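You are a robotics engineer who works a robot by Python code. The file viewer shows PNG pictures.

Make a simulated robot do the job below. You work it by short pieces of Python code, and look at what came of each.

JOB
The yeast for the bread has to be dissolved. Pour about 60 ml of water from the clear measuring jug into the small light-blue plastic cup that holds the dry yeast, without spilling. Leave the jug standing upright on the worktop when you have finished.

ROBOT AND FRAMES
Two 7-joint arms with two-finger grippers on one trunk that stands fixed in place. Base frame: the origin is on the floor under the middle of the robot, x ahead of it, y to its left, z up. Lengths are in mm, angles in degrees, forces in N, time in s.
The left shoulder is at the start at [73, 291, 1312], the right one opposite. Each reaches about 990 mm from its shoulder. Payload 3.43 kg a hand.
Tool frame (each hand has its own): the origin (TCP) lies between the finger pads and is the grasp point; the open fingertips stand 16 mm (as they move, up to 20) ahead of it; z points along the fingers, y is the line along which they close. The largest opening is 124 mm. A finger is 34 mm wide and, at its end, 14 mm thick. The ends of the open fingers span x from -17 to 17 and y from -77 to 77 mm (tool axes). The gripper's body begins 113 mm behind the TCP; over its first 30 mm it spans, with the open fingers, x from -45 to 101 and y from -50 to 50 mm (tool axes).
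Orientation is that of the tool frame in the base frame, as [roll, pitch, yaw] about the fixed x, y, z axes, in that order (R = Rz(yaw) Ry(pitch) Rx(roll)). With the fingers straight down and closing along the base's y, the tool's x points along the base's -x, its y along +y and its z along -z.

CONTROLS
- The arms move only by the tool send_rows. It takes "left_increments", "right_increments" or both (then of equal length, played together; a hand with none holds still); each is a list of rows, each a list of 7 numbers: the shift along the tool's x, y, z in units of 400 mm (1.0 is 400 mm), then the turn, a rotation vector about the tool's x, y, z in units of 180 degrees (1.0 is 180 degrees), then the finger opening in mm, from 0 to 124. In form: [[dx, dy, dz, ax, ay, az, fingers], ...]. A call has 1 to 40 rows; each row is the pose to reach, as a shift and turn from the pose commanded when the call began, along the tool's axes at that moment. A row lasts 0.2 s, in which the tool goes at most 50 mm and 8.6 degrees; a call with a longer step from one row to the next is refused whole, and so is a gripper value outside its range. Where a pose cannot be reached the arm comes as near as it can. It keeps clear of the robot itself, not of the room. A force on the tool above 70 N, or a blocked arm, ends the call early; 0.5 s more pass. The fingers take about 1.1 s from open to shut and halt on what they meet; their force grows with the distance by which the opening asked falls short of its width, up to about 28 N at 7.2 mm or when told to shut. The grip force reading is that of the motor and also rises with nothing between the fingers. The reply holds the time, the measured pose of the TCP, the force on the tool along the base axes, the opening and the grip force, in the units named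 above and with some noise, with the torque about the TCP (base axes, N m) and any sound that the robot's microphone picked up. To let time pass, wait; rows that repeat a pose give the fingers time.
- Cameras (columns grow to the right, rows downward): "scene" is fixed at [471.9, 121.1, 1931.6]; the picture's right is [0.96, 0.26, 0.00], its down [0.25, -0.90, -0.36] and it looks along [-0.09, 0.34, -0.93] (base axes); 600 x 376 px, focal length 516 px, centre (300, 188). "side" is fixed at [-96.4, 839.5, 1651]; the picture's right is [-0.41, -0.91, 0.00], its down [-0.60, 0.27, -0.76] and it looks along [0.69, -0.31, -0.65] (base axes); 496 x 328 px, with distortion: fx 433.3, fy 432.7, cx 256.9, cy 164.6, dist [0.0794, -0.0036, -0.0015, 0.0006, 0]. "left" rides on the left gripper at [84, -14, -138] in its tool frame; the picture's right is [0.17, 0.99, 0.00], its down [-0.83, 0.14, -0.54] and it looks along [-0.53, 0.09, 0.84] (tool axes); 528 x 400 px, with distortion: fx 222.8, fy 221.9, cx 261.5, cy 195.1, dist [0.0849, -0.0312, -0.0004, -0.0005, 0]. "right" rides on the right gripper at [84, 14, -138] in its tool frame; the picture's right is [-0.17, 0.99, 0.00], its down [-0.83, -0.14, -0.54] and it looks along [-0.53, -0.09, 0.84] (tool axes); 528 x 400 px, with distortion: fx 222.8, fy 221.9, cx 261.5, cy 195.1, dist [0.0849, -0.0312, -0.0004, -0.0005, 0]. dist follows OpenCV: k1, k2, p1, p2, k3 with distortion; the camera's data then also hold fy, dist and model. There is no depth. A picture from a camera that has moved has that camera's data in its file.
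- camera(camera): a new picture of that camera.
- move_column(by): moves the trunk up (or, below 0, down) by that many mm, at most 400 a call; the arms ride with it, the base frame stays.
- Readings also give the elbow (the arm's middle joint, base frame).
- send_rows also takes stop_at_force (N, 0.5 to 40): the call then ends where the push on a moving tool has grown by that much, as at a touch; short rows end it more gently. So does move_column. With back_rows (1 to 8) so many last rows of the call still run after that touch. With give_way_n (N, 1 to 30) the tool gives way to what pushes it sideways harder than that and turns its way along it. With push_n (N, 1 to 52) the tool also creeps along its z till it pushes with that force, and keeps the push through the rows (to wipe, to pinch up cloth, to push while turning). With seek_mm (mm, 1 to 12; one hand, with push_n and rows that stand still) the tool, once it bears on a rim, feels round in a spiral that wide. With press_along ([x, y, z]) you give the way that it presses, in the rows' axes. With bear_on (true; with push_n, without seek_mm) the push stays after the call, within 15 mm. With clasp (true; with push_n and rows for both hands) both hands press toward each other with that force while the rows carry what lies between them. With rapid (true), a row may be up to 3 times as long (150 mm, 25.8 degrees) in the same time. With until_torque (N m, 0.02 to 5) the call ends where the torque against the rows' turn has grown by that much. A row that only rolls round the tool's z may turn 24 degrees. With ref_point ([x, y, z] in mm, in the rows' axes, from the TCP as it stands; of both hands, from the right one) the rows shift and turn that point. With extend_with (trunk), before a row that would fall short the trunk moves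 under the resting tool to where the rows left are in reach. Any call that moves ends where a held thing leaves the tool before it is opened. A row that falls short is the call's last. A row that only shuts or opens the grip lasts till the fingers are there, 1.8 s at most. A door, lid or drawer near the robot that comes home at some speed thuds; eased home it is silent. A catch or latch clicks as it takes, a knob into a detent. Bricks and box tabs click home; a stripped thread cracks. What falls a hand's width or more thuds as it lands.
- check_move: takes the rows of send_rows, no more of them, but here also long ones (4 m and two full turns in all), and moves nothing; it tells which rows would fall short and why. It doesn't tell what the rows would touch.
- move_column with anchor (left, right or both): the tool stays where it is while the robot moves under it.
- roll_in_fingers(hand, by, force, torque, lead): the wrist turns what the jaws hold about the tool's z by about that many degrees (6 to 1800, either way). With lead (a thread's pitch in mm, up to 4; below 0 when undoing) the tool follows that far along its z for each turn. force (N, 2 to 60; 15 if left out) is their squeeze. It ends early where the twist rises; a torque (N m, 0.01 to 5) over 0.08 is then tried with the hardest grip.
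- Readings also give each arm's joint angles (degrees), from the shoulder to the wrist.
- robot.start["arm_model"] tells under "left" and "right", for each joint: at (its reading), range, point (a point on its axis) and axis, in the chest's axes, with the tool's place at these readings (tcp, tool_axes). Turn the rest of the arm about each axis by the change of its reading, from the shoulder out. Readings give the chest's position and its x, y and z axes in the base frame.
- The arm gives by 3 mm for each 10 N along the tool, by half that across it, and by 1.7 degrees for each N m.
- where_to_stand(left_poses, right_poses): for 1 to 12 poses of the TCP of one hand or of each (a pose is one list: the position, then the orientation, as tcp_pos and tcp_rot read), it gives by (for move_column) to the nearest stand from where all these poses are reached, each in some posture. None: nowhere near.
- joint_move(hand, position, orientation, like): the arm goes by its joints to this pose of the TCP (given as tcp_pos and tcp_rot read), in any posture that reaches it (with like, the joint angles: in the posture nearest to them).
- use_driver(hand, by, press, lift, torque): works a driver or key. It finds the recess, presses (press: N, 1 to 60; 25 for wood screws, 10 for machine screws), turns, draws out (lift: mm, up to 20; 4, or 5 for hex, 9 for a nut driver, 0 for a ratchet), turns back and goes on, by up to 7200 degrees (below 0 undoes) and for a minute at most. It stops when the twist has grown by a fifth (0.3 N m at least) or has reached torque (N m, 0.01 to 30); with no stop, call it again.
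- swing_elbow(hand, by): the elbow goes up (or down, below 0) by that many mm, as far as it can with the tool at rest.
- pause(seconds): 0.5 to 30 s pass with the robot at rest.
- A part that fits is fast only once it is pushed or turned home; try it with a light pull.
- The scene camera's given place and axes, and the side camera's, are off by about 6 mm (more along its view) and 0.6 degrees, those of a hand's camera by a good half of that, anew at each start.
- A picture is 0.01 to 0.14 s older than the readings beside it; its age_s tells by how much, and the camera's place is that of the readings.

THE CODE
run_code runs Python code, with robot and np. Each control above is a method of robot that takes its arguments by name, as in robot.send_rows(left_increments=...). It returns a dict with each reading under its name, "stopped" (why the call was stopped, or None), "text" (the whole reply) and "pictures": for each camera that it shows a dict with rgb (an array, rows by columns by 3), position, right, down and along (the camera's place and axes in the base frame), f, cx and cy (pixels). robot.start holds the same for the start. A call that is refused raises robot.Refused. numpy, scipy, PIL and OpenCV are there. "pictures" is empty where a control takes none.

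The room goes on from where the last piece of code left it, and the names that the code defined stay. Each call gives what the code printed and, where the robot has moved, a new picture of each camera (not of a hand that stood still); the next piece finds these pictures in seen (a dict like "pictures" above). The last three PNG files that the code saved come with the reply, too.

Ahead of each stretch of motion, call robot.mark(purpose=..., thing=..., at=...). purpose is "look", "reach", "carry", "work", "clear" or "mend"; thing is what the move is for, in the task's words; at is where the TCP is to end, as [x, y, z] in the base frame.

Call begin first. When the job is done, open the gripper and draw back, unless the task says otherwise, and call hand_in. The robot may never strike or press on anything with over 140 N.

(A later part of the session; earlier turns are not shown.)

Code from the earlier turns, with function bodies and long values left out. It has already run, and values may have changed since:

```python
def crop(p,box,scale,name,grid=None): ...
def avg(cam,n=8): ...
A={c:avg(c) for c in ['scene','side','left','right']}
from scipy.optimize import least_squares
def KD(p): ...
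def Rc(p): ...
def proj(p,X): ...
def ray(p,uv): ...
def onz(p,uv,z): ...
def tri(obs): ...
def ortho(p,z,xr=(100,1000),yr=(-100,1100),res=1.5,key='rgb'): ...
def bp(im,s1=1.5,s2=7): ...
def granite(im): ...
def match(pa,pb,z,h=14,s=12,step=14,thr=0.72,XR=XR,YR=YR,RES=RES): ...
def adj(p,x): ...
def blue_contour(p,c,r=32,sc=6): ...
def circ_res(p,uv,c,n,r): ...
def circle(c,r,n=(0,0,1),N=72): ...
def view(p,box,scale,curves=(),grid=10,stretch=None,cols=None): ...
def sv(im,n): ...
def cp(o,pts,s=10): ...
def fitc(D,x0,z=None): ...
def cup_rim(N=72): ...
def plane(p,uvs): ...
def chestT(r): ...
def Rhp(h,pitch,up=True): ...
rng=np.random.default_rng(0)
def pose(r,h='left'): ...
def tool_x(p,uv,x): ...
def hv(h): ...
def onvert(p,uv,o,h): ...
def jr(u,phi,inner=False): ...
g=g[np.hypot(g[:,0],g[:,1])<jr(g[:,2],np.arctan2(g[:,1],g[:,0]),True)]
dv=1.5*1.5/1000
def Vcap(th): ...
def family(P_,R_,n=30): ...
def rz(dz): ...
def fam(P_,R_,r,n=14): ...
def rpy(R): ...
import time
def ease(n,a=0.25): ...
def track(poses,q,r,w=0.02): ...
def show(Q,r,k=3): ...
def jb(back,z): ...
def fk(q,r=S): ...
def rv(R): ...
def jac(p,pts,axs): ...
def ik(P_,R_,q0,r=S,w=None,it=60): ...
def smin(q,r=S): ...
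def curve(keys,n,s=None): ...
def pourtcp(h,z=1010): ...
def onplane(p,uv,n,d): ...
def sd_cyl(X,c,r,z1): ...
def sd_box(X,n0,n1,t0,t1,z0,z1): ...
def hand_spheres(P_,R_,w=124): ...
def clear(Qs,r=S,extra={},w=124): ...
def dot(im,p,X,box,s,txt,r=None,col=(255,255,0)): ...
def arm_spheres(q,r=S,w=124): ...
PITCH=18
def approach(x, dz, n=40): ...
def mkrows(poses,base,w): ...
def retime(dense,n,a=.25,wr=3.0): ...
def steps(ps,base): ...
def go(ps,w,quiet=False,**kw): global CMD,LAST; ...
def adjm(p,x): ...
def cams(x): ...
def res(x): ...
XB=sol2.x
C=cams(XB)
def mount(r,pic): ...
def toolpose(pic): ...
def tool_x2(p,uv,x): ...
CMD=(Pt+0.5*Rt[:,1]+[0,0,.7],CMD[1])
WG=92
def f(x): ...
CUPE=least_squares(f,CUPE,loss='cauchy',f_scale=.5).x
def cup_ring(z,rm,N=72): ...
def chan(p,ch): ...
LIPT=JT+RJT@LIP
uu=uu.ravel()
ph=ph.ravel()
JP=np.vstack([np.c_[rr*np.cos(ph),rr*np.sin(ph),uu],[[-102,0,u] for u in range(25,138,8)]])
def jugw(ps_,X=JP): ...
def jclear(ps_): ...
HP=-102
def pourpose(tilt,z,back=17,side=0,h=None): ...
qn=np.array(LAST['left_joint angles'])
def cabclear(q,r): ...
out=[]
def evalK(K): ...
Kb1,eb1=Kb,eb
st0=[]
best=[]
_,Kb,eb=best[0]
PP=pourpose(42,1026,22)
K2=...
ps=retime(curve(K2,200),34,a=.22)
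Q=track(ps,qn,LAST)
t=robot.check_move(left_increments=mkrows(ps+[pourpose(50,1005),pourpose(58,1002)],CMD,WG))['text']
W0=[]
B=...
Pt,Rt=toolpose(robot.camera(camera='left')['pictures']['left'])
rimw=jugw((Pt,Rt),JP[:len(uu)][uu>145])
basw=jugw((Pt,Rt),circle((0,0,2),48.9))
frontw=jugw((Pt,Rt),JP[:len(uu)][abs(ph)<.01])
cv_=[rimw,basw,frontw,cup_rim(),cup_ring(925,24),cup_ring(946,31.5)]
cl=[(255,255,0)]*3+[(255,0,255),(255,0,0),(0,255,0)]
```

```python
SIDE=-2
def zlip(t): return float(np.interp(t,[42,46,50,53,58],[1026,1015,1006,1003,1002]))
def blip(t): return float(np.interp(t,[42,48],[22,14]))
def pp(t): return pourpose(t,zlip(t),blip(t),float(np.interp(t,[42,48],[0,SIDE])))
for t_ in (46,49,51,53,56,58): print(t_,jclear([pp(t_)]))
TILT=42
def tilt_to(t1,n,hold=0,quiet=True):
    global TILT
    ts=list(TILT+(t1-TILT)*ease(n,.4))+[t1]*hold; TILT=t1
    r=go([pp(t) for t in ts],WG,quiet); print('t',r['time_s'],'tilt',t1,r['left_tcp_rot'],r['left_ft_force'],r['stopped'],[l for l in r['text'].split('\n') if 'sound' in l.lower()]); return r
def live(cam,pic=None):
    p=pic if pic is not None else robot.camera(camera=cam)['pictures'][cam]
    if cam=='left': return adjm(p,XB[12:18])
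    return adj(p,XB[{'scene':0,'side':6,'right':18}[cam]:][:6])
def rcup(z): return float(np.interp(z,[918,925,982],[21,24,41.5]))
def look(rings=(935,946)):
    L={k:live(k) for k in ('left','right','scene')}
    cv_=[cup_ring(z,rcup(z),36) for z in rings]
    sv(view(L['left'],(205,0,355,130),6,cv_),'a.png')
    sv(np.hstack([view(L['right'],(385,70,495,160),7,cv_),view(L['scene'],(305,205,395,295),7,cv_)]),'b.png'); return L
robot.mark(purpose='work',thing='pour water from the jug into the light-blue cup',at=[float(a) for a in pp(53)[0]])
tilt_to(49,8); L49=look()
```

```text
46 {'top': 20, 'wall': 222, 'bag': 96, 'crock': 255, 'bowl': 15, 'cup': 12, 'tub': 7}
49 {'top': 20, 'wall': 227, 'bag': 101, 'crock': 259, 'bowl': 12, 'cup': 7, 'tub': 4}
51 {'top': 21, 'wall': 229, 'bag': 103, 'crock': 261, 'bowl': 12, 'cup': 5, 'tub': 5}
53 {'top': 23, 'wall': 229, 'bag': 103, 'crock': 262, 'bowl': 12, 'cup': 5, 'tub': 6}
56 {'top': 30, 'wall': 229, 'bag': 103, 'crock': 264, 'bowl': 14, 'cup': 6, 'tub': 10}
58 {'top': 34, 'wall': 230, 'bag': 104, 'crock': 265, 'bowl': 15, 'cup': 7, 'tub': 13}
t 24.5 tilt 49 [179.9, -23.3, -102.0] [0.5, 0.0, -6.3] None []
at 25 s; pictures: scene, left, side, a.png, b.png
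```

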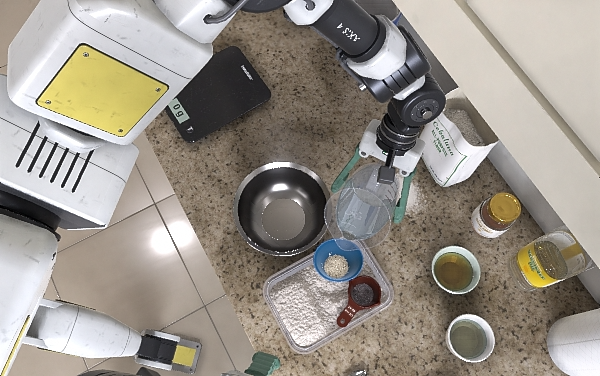

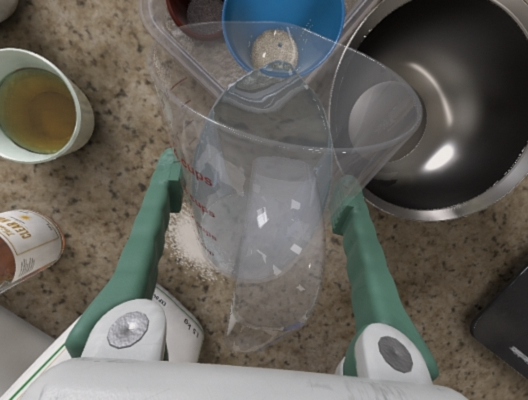

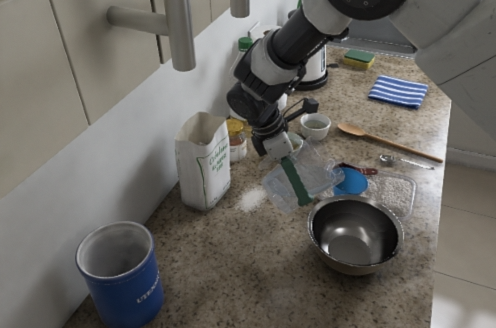

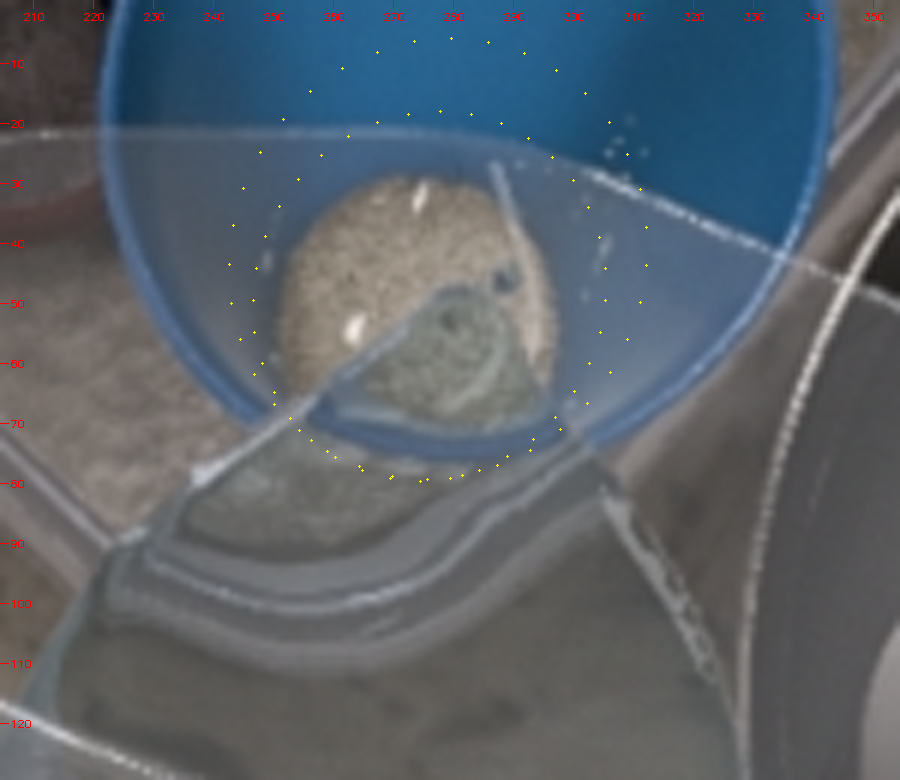

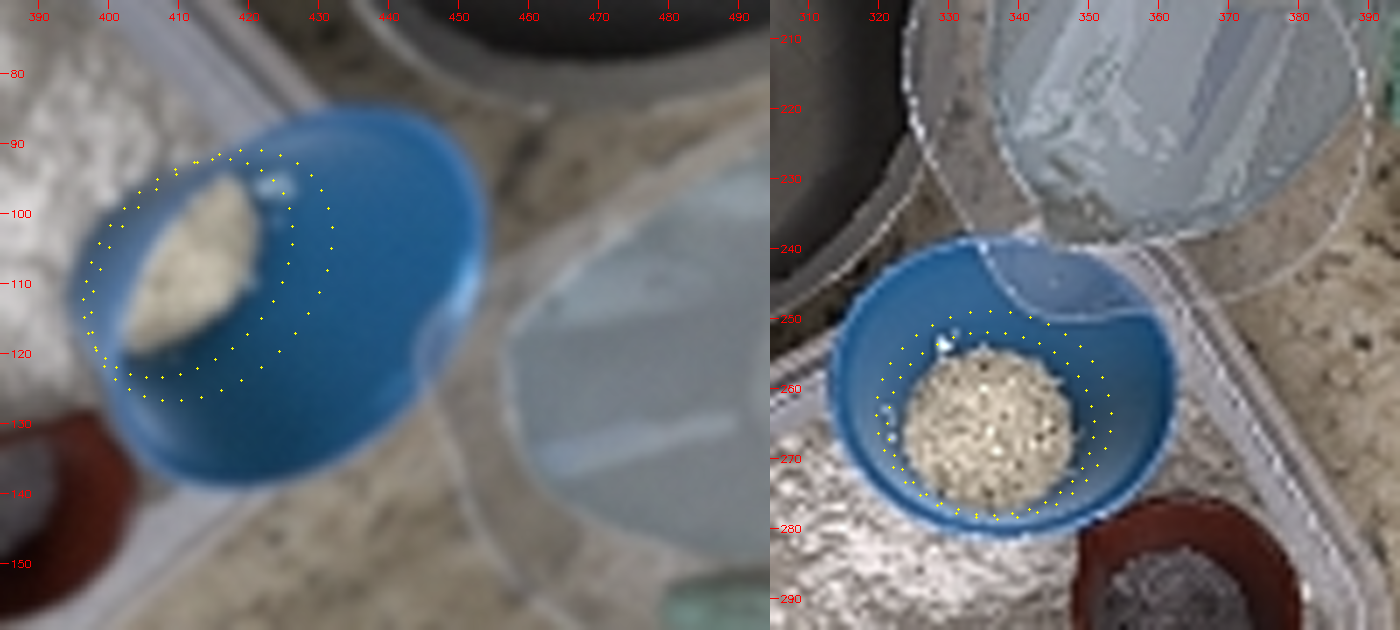

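```python
fr=[live('left') for i in range(8)]
ims=[view(p_,(225,10,325,100),3,grid=20) for p_ in fr]
sv(np.vstack([np.hstack(ims[:4]),np.hstack(ims[4:])]),'a.png')
B49={'left':adjm(avg('left',4),XB[12:18]),'scene':adj(avg('scene',4),XB[0:6]),'side':adj(avg('side',4),XB[6:12]),'right':adj(avg('right',4),XB[18:24])}
Pt,Rt=toolpose(robot.camera(camera='left')['pictures']['left']); lipw=Pt+Rt@LIPT; print('lip',lipw,lipw[:2]-CUPE[:2])
def waterline(tp,z):
    out=[]
    for a in np.linspace(-np.pi,np.pi,73):
        u=np.linspace(0,145,300); r_=jr(u,a,True); X=jugw(tp,np.c_[r_*np.cos(a),r_*np.sin(a),u]); k=np.argmin(abs(X[:,2]-z))
        if abs(X[k,2]-z)<.5: out.append(X[k])
    return np.array(out)
def level(tp,V): 
    z=np.sort(jugw(tp,g)[:,2]); return z[int(V/dv)]
zl=level((Pt,Rt),482); print('model level',zl,lipw[2]-zl)
cv_=[waterline((Pt,Rt),zl)]
sv(np.hstack([view(B49['left'],(180,0,360,300),3,cv_,grid=20),view(B49['scene'],(320,155,410,255),9,cv_)]),'b.png')
sv(np.hstack([view(B49['side'],(255,130,375,230),7,cv_),view(B49['right'],(428,70,528,170),7,cv_)]),'c.png')
```

```text
lip [ 490.5   360.99 1009.  ] [ 2.93 15.96]
model level 1006.373347015048 2.630716378874695
at 25 s; pictures: a.png, b.png, c.png
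```

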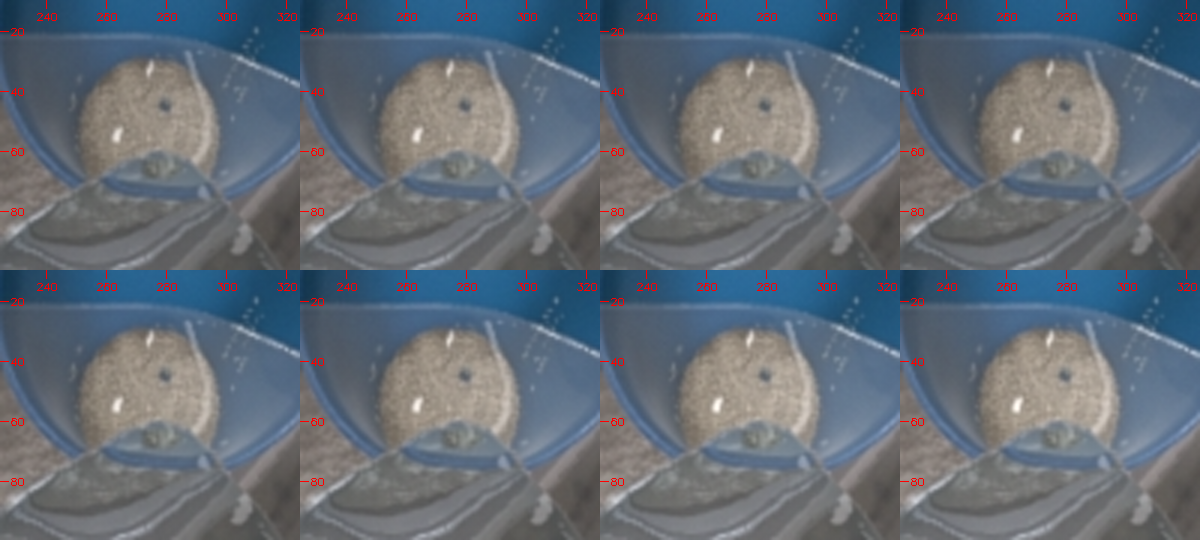

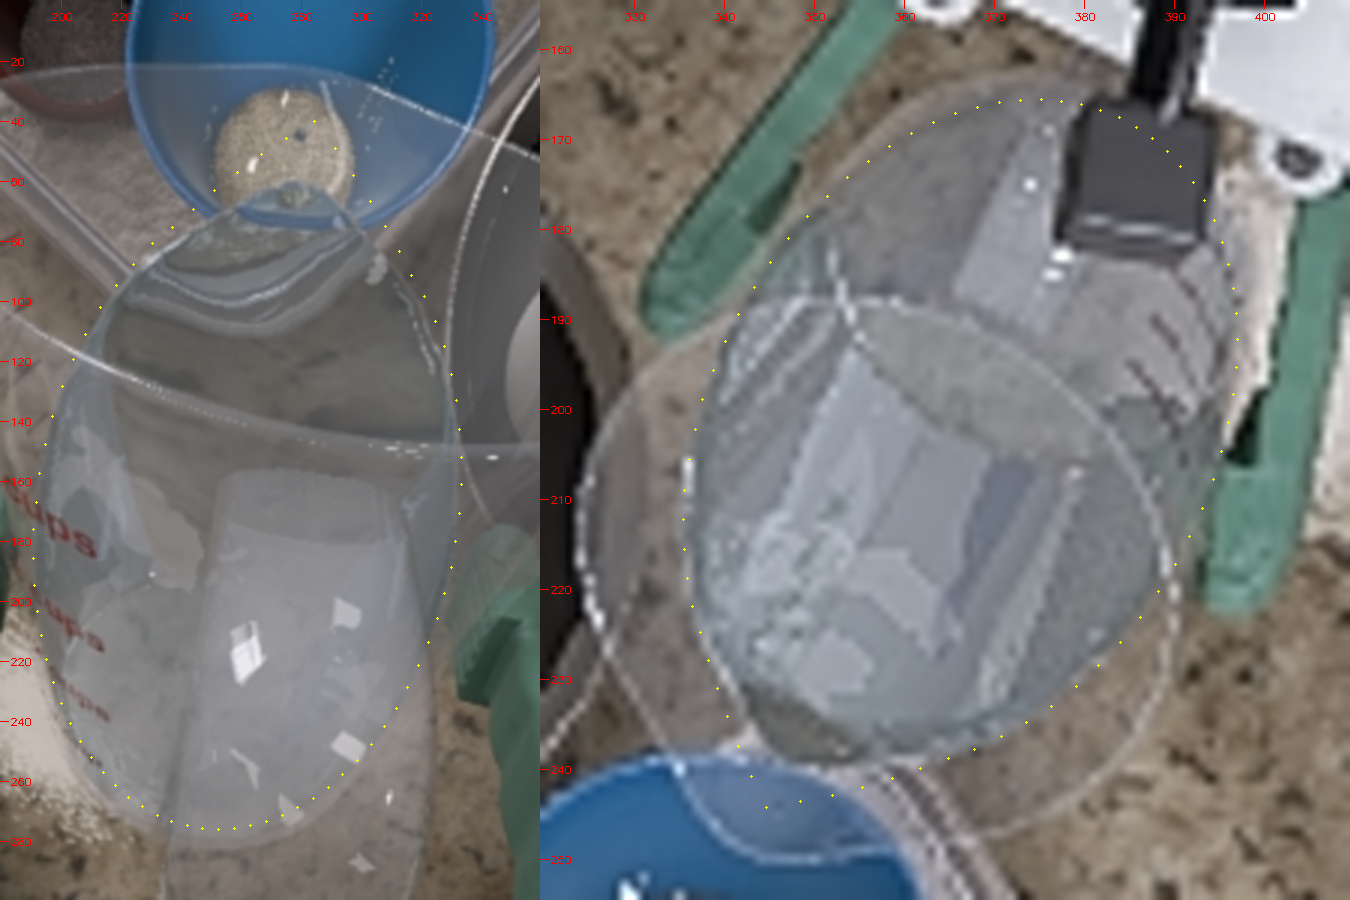

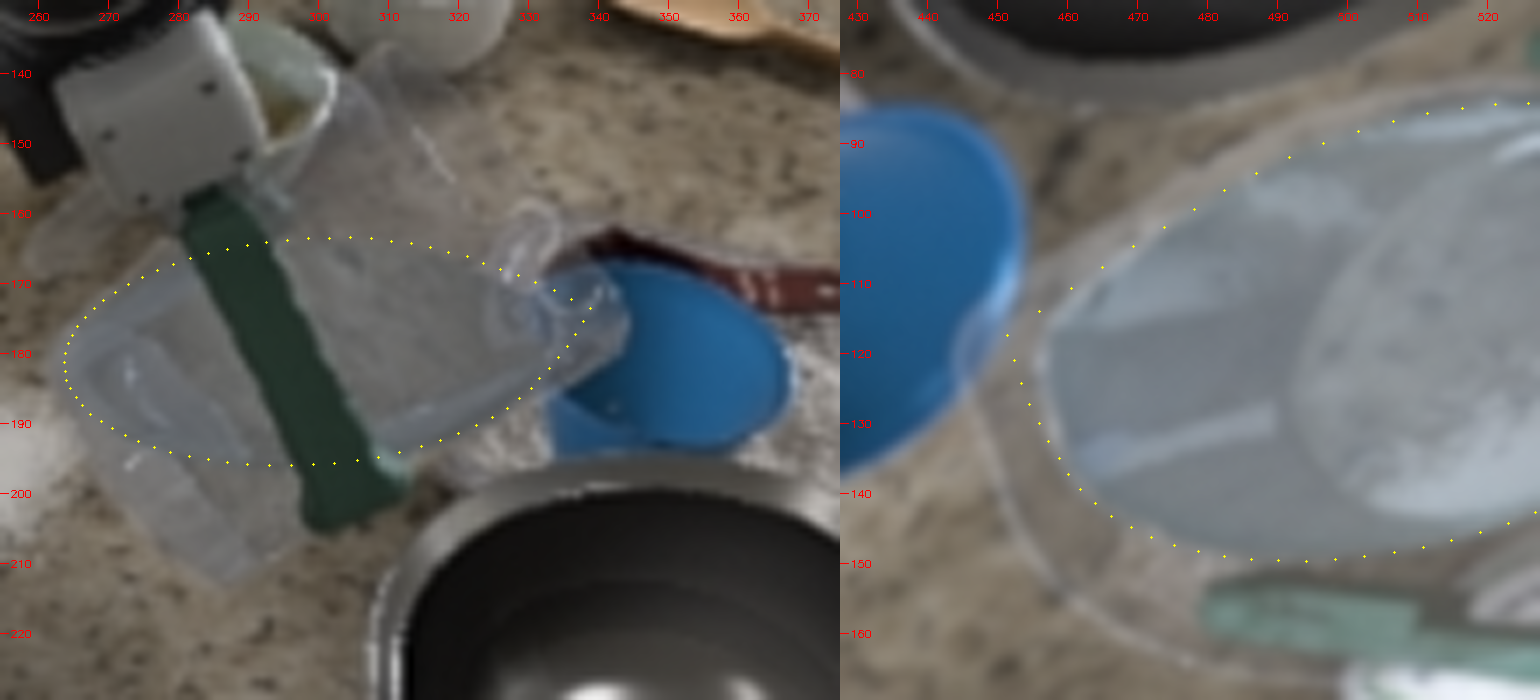

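```python
tilt_to(53,10,2); L53=look()
```

```text
t 27.8 tilt 53 [179.9, -19.0, -101.9] [-0.3, 0.8, -6.6] None []
at 28 s; pictures: scene, left, side, a.png, b.png
```

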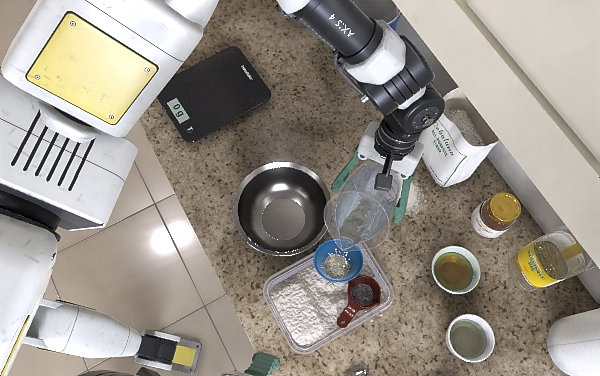

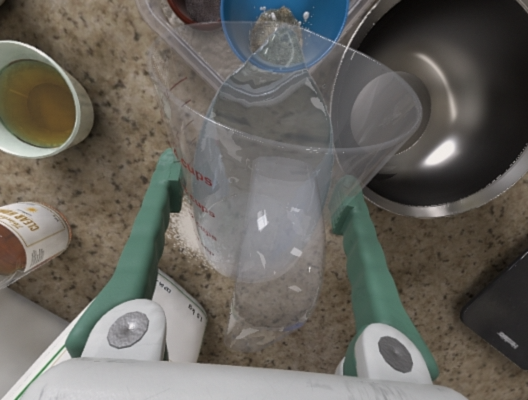

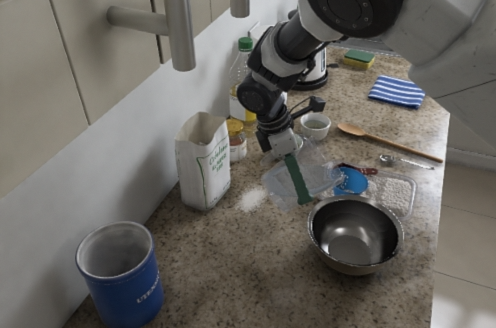

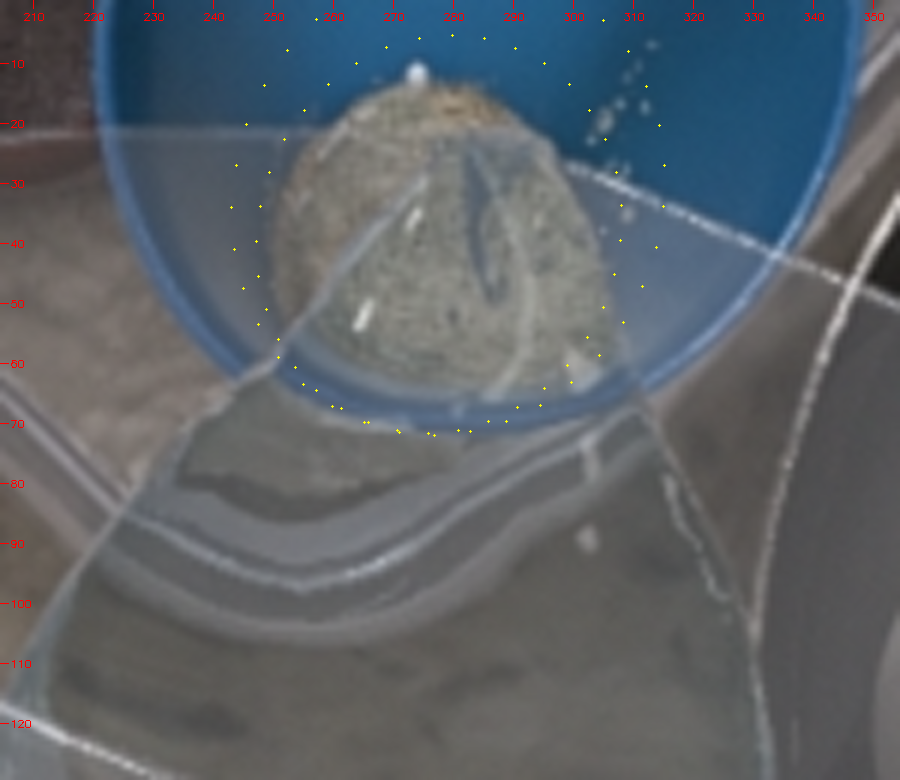

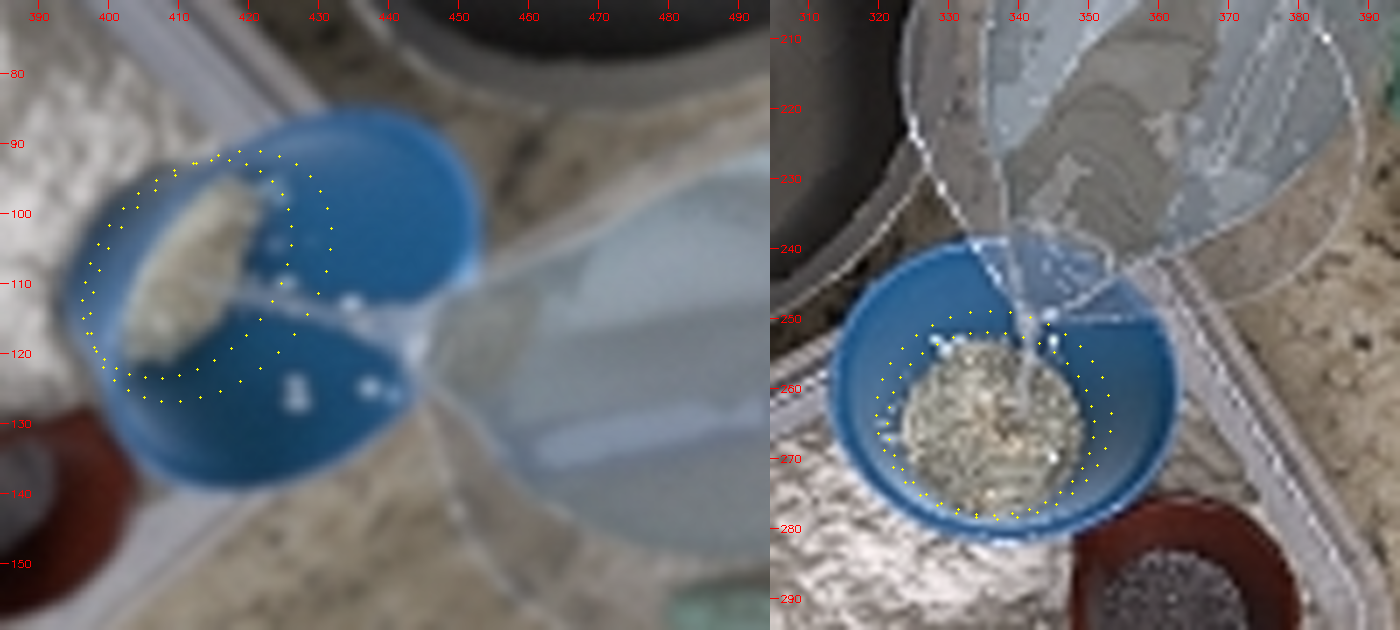

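```python
def look(rings=()):
    L={k:live(k) for k in ('left','right','scene','side')}
    cv_=[cup_ring(z,rcup(z),36) for z in rings]
    sv(np.hstack([view(L['left'],(215,0,355,100),6,cv_),view(L['side'],(320,155,380,205),12,cv_)]),'a.png')
    sv(np.hstack([view(L['right'],(388,78,468,148),9,cv_),view(L['scene'],(305,225,375,295),9,cv_)]),'b.png'); return L
L53b=look()
```

```text
at 32 s; pictures: a.png, b.png
```

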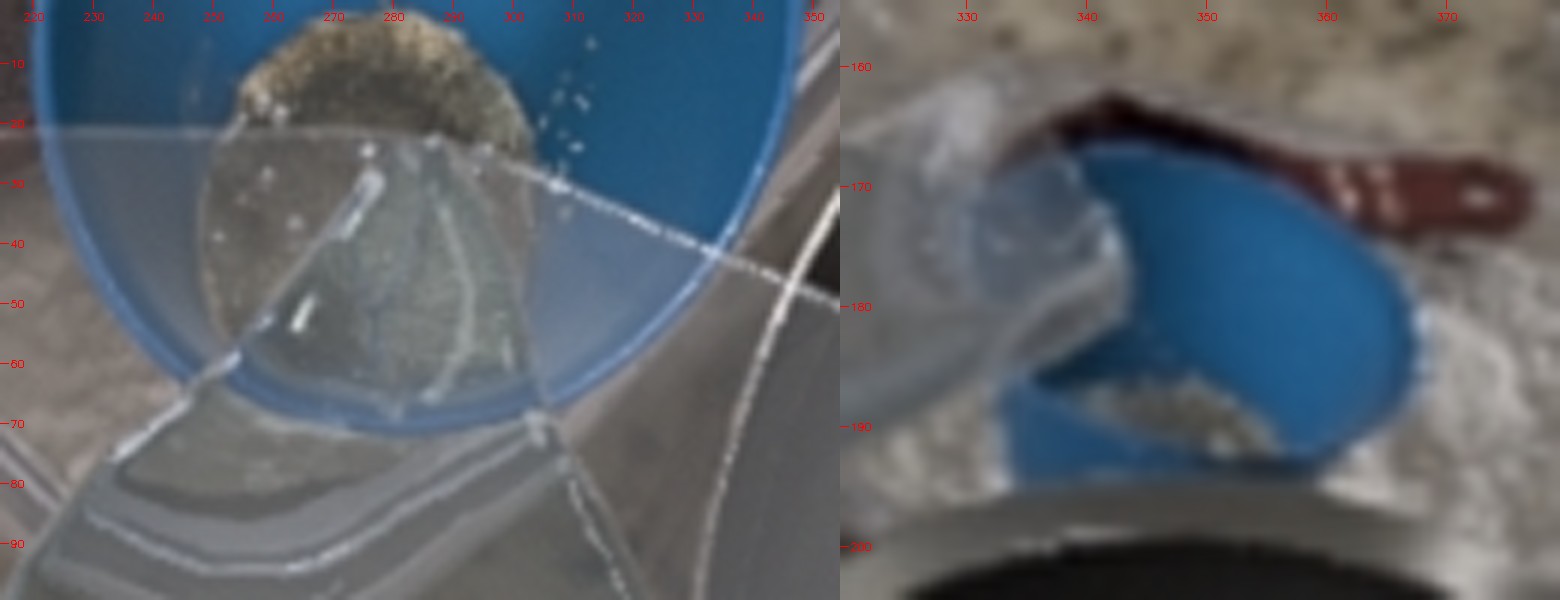

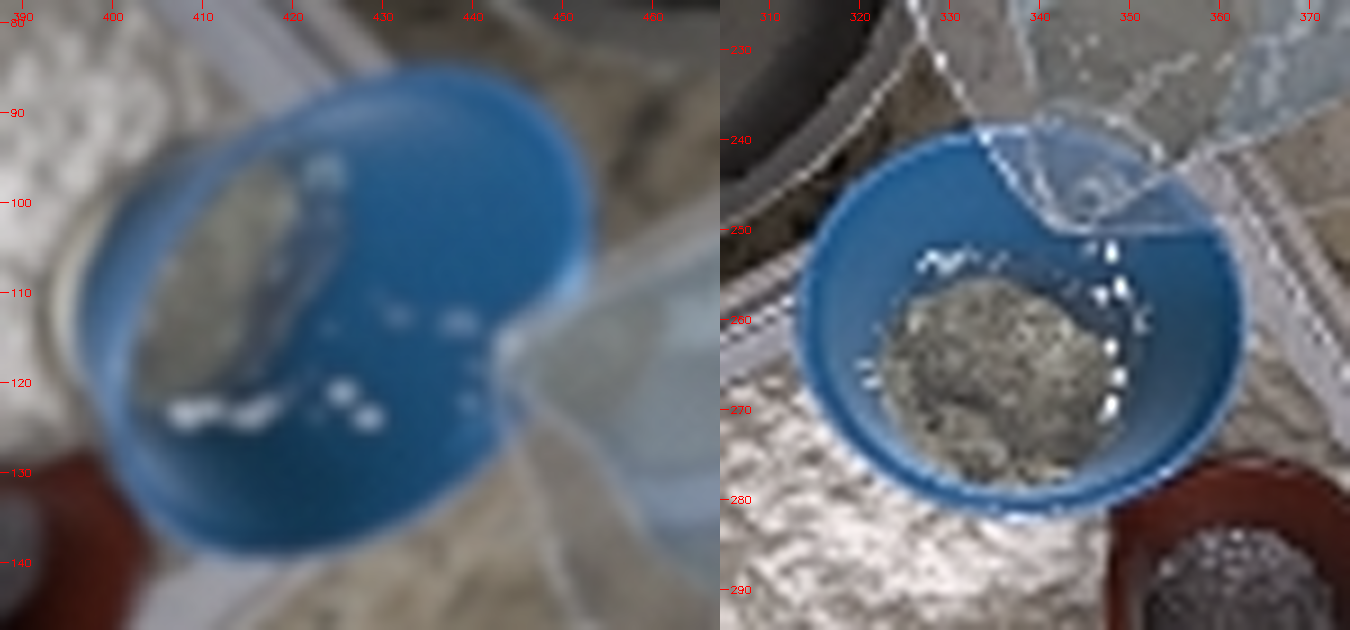

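```python
def lookavg(n=4,rings=()):
    L={'left':adjm(avg('left',n),XB[12:18]),'scene':adj(avg('scene',n),XB[0:6]),'side':adj(avg('side',n),XB[6:12]),'right':adj(avg('right',n),XB[18:24])}
    showL(L,rings); return L
def showL(L,rings=()):
    cv_=[cup_ring(z,rcup(z),36) for z in rings]
    sv(np.hstack([view(L['left'],(215,0,355,100),6,cv_),view(L['side'],(320,155,380,205),12,cv_)]),'a.png')
    sv(np.hstack([view(L['right'],(380,78,460,148),9,cv_),view(L['scene'],(305,225,375,295),9,cv_)]),'b.png')
L53c=lookavg(2)
sv(np.hstack([view(L53['right'],(380,85,425,135),10),view(L53b['right'],(380,85,425,135),10),view(L53c['right'],(380,85,425,135),10)]),'c.png')
```

```text
at 37 s; pictures: a.png, b.png, c.png
```

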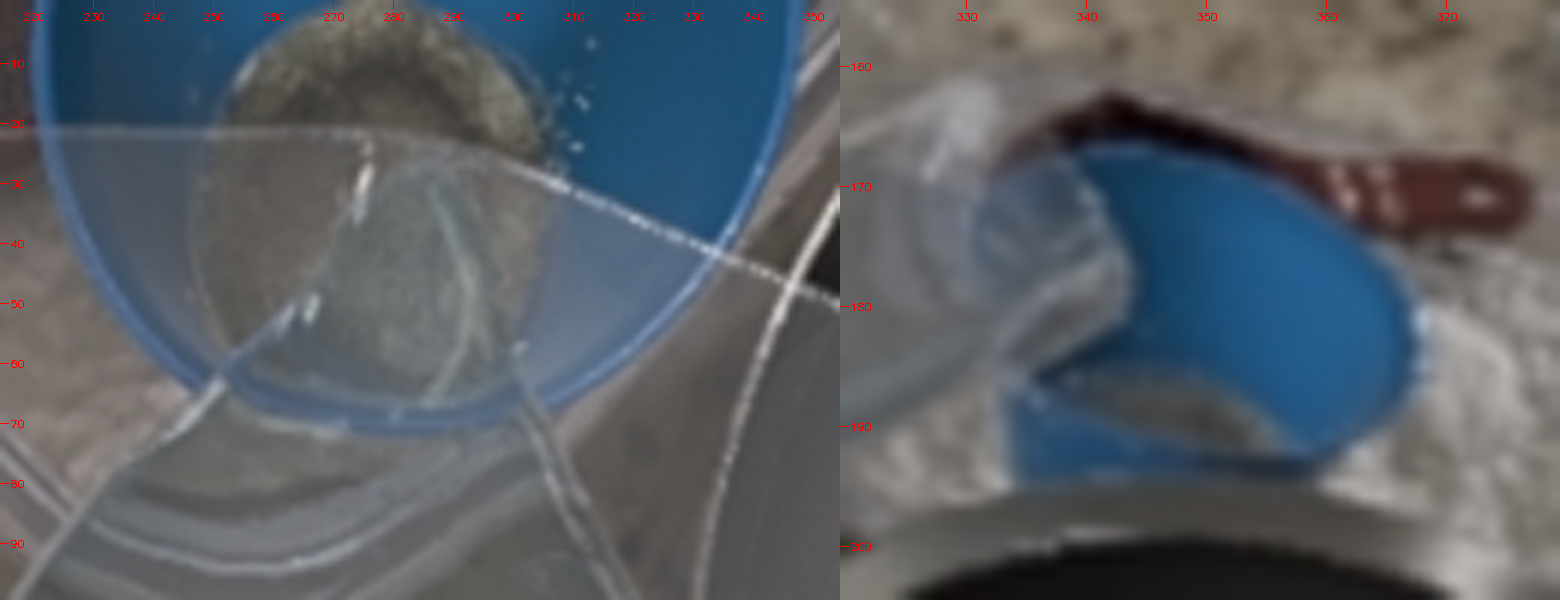

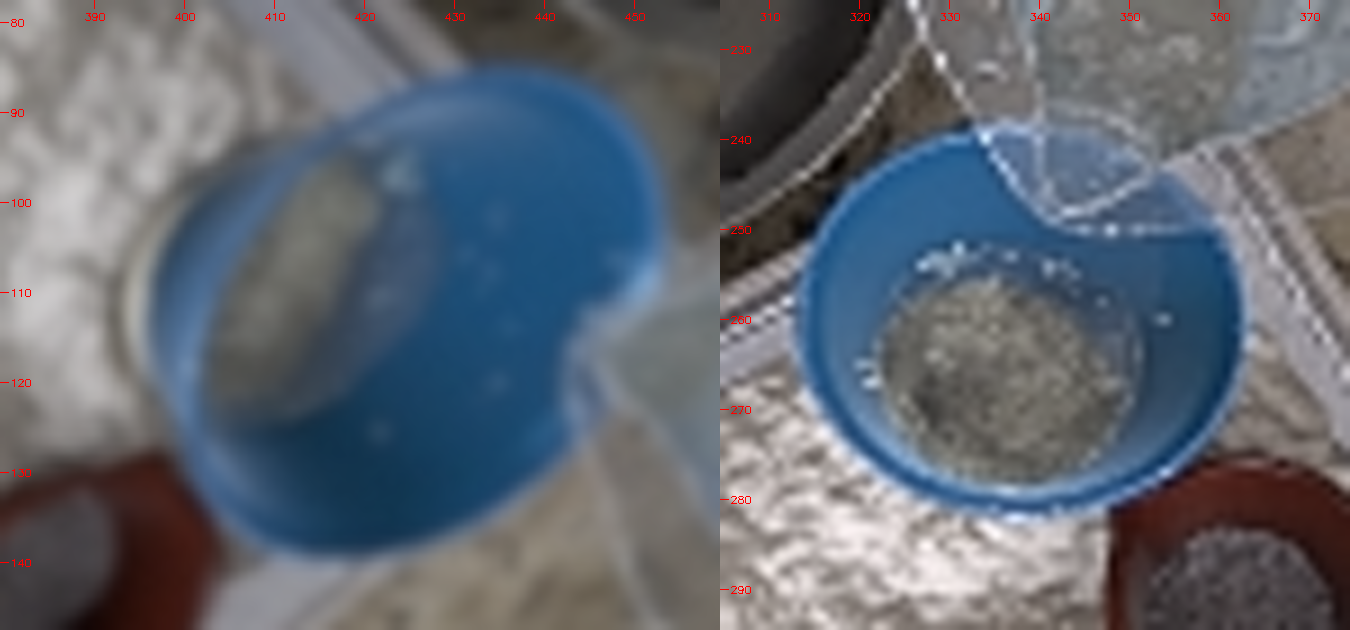

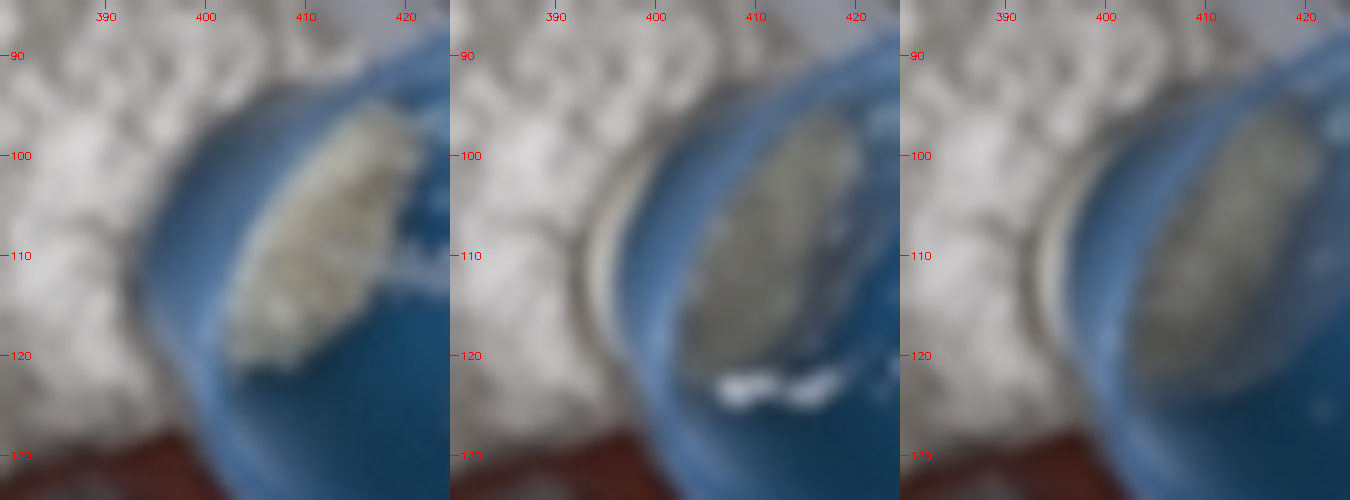

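```python
L53d=lookavg(8)
def enh(L,rings=()):
    cv_=[cup_ring(z,r_,36) for z,r_ in rings]
    sv(np.hstack([view(chan(L['left'],0),(225,0,335,85),7,cv_,stretch=(15,120)),view(chan(L['side'],0),(325,165,375,200),17,cv_,stretch=(10,110))]),'b.png')
    sv(np.hstack([view(chan(L['right'],0),(392,82,452,142),12,cv_,stretch=(15,110)),view(chan(L['scene'],0),(308,230,368,290),12,cv_,stretch=(15,140))]),'c.png')
enh(L53d)
```

```text
at 46 s; pictures: a.png, b.png, c.png
```

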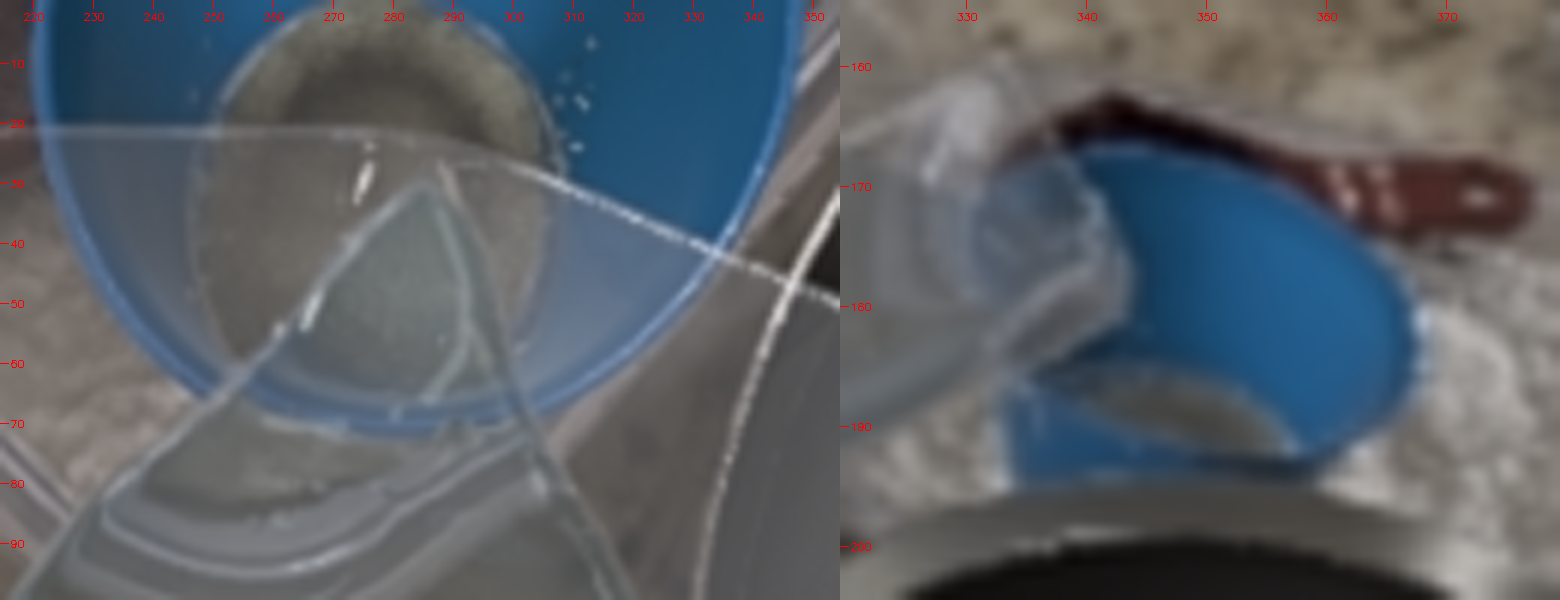

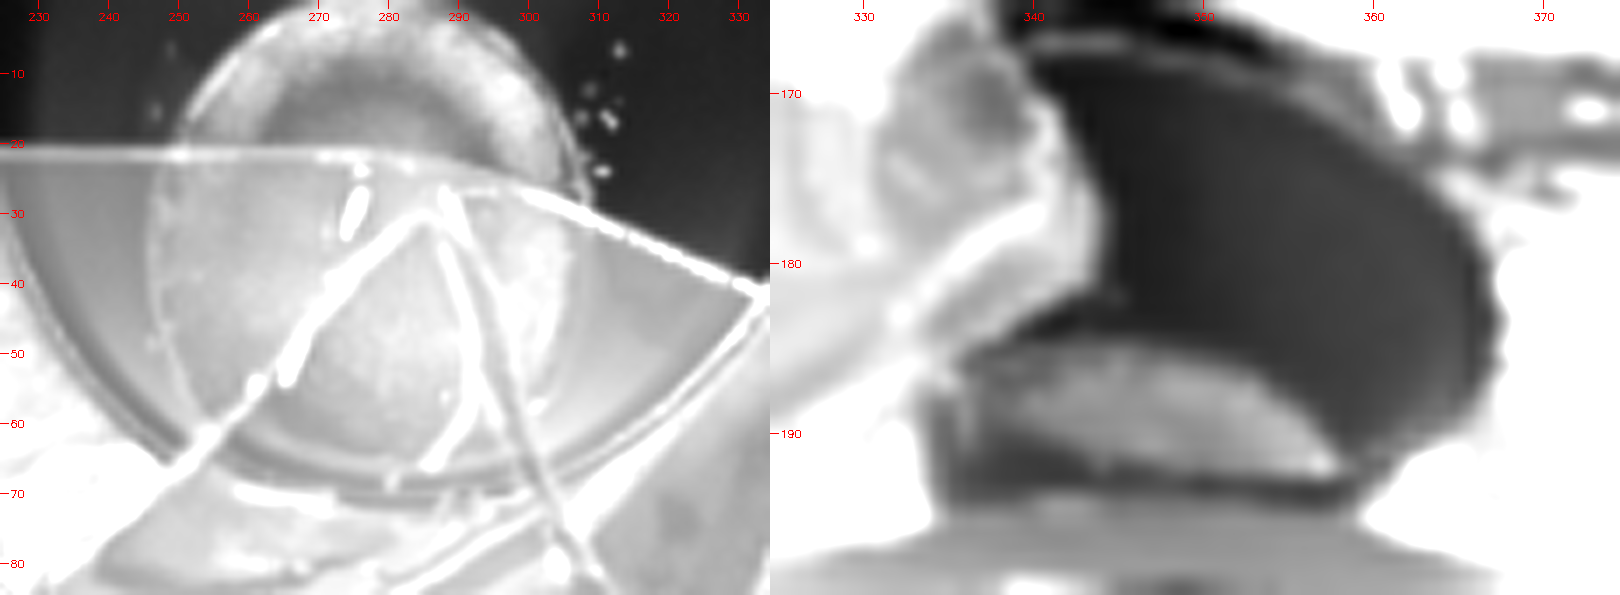

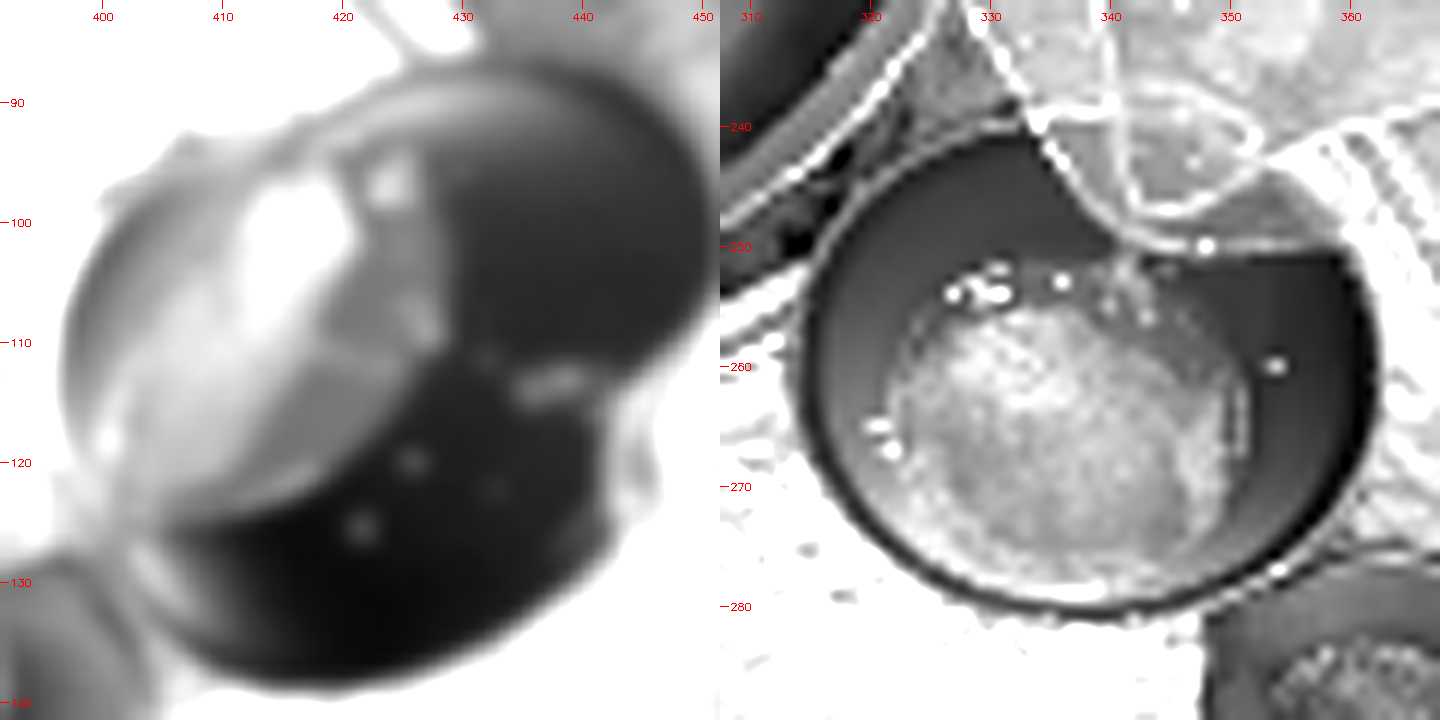

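```python
def fit_ring(L,D,z0=940,free=False):
    ab=np.sqrt(CUPE[3]/CUPE[4]); c,s_=np.cos(CUPE[5]),np.sin(CUPE[5])
    def f(x):
        r=[]
        for k in D:
            X=onz(L[k],D[k],x[0])[:,:2]-CUPE[:2]-x[2:4]
            r.append(np.hypot(X@[c,s_]/x[4],X@[-s_,c]*x[4])-x[1])
        return np.r_[np.concatenate(r),x[2:4]*.5,(x[4]-ab)*10]
    s=least_squares(f,[z0,28,0,0,ab]); print(s.x,'rms',s.fun.std().round(2)); return s.x
D1={'left':cp((225,0),[(182,120),(240,42),(290,10),(490,28),(560,100),(590,185),(147,260),(160,370),(575,330)],7),
    'side':cp((325,165),[(1000-770,347),(1100-770,335),(1200-770,352),(1280-770,392),(1340-770,455)],17),
    'right':cp((392,82),[(435,200),(453,280),(435,370),(380,445),(300,503),(220,525)],12),
    'scene':cp((308,230),[(885-720,410),(905-720,330),(1060-720,258),(1190-720,315),(1250-720,410),(1225-720,520)],12)}
x1=fit_ring(L53d,D1)
# dry yeast edge, from the earlier pictures
D0={'left':cp((180,0),[(356,340),(385,268),(470,229),(545,262),(576,335)],5),
    'right':cp((380,40),[(280,405),(293,450),(275,505),(230,545),(175,563)],7),
    'scene':cp((255,220),[(414,285),(435,230),(488,208),(540,230),(560,278),(540,328),(488,346),(435,326)],6),
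    'l0':cp((110,70),[(518,440),(535,487),(585,511),(630,497)],6)}
x0=fit_ring({'left':B['left'],'right':B['right'],'scene':C['scene'],'l0':C['left']},D0,925)
def frustum(a,b): return np.pi*(b[0]-a[0])*(a[1]**2+a[1]*b[1]+b[1]**2)/3000
print('above yeast',frustum(x0,x1))
```

```text
[942.58  28.19   0.83  -0.53   1.04] rms 0.92
[925.82  23.37   0.03   0.28   1.03] rms 0.36
above yeast 35.09669929883879
at 46 s; pictures: none, as the robot has not moved
```

```python
def rcup(z): return float(np.interp(z,[918,925.8,982],[21,23.4,40.8]))
tilt_to(54.1,7,8); L54=look(rings=(950.5,))
```

```text
t 52.6 tilt 54.1 [-179.9, -17.7, -102.1] [-0.1, -0.5, -5.8] None []
at 54 s; pictures: scene, side, a.png, b.png
```

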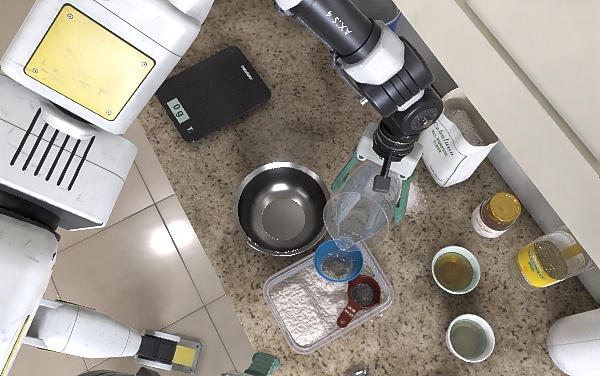

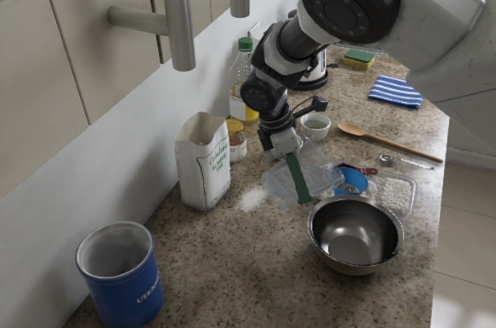

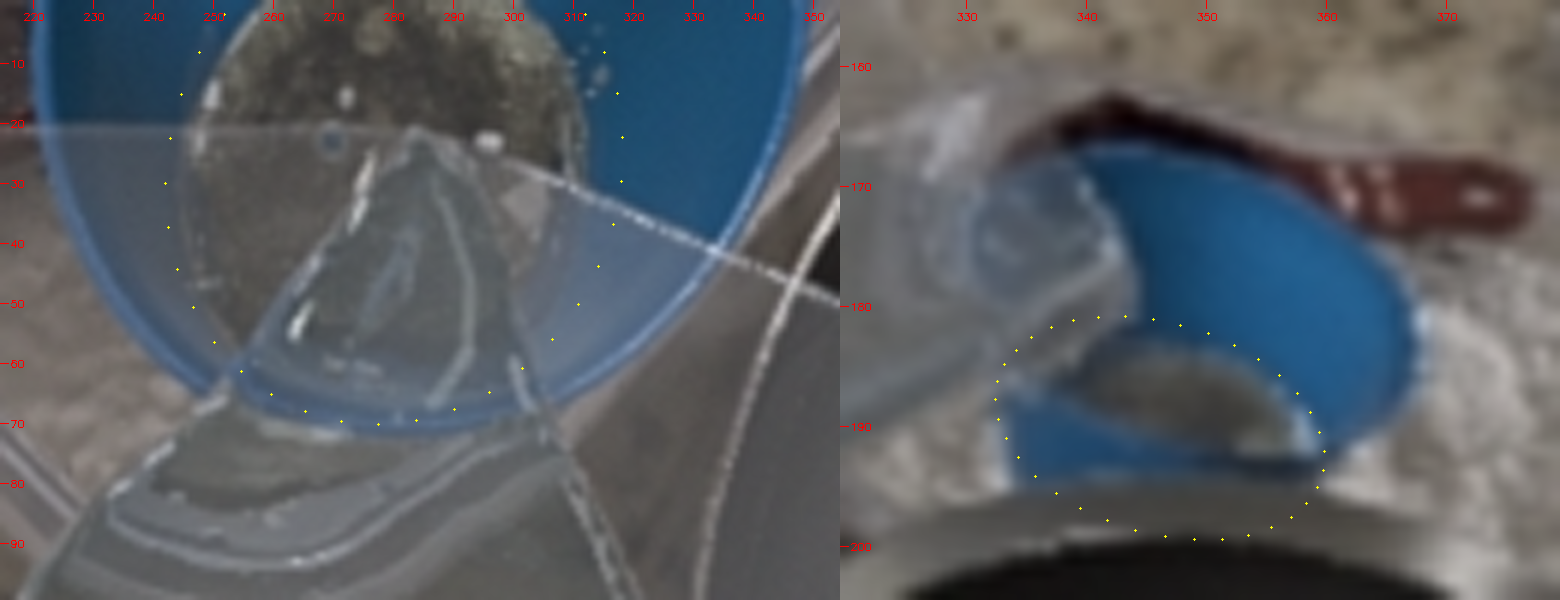

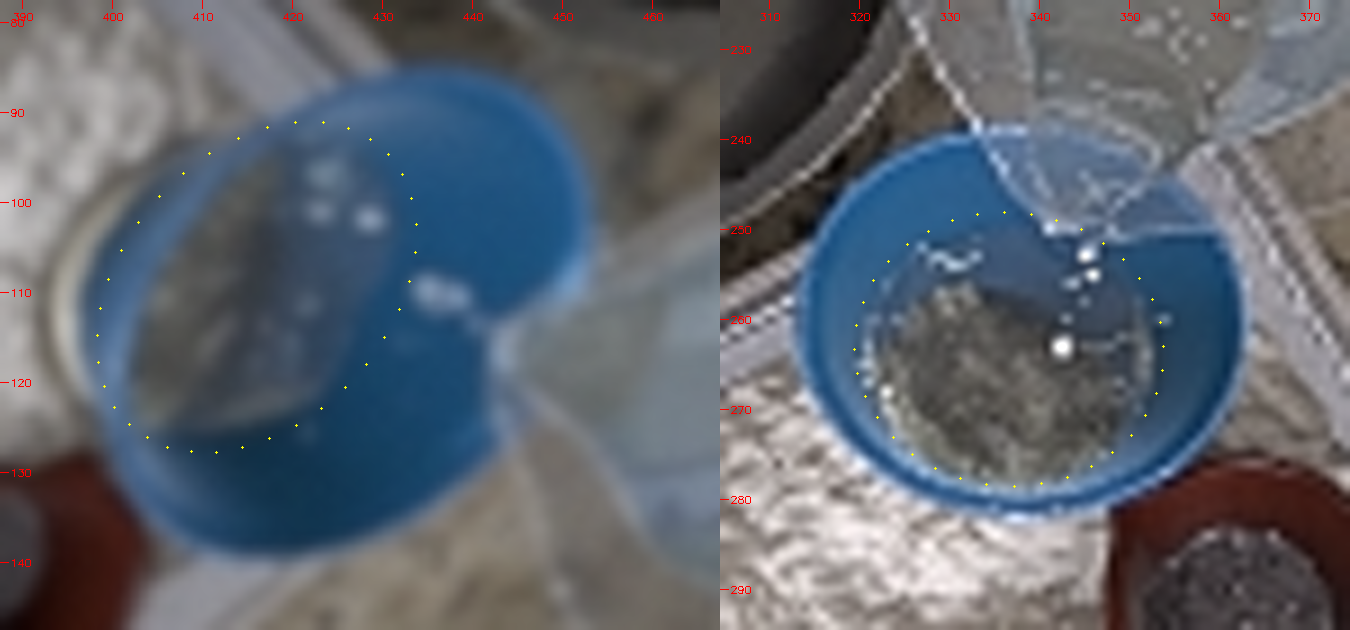

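```python
L54b=lookavg(4,rings=(950.5,)); enh(L54b)
```

```text
at 60 s; pictures: a.png, b.png, c.png
```

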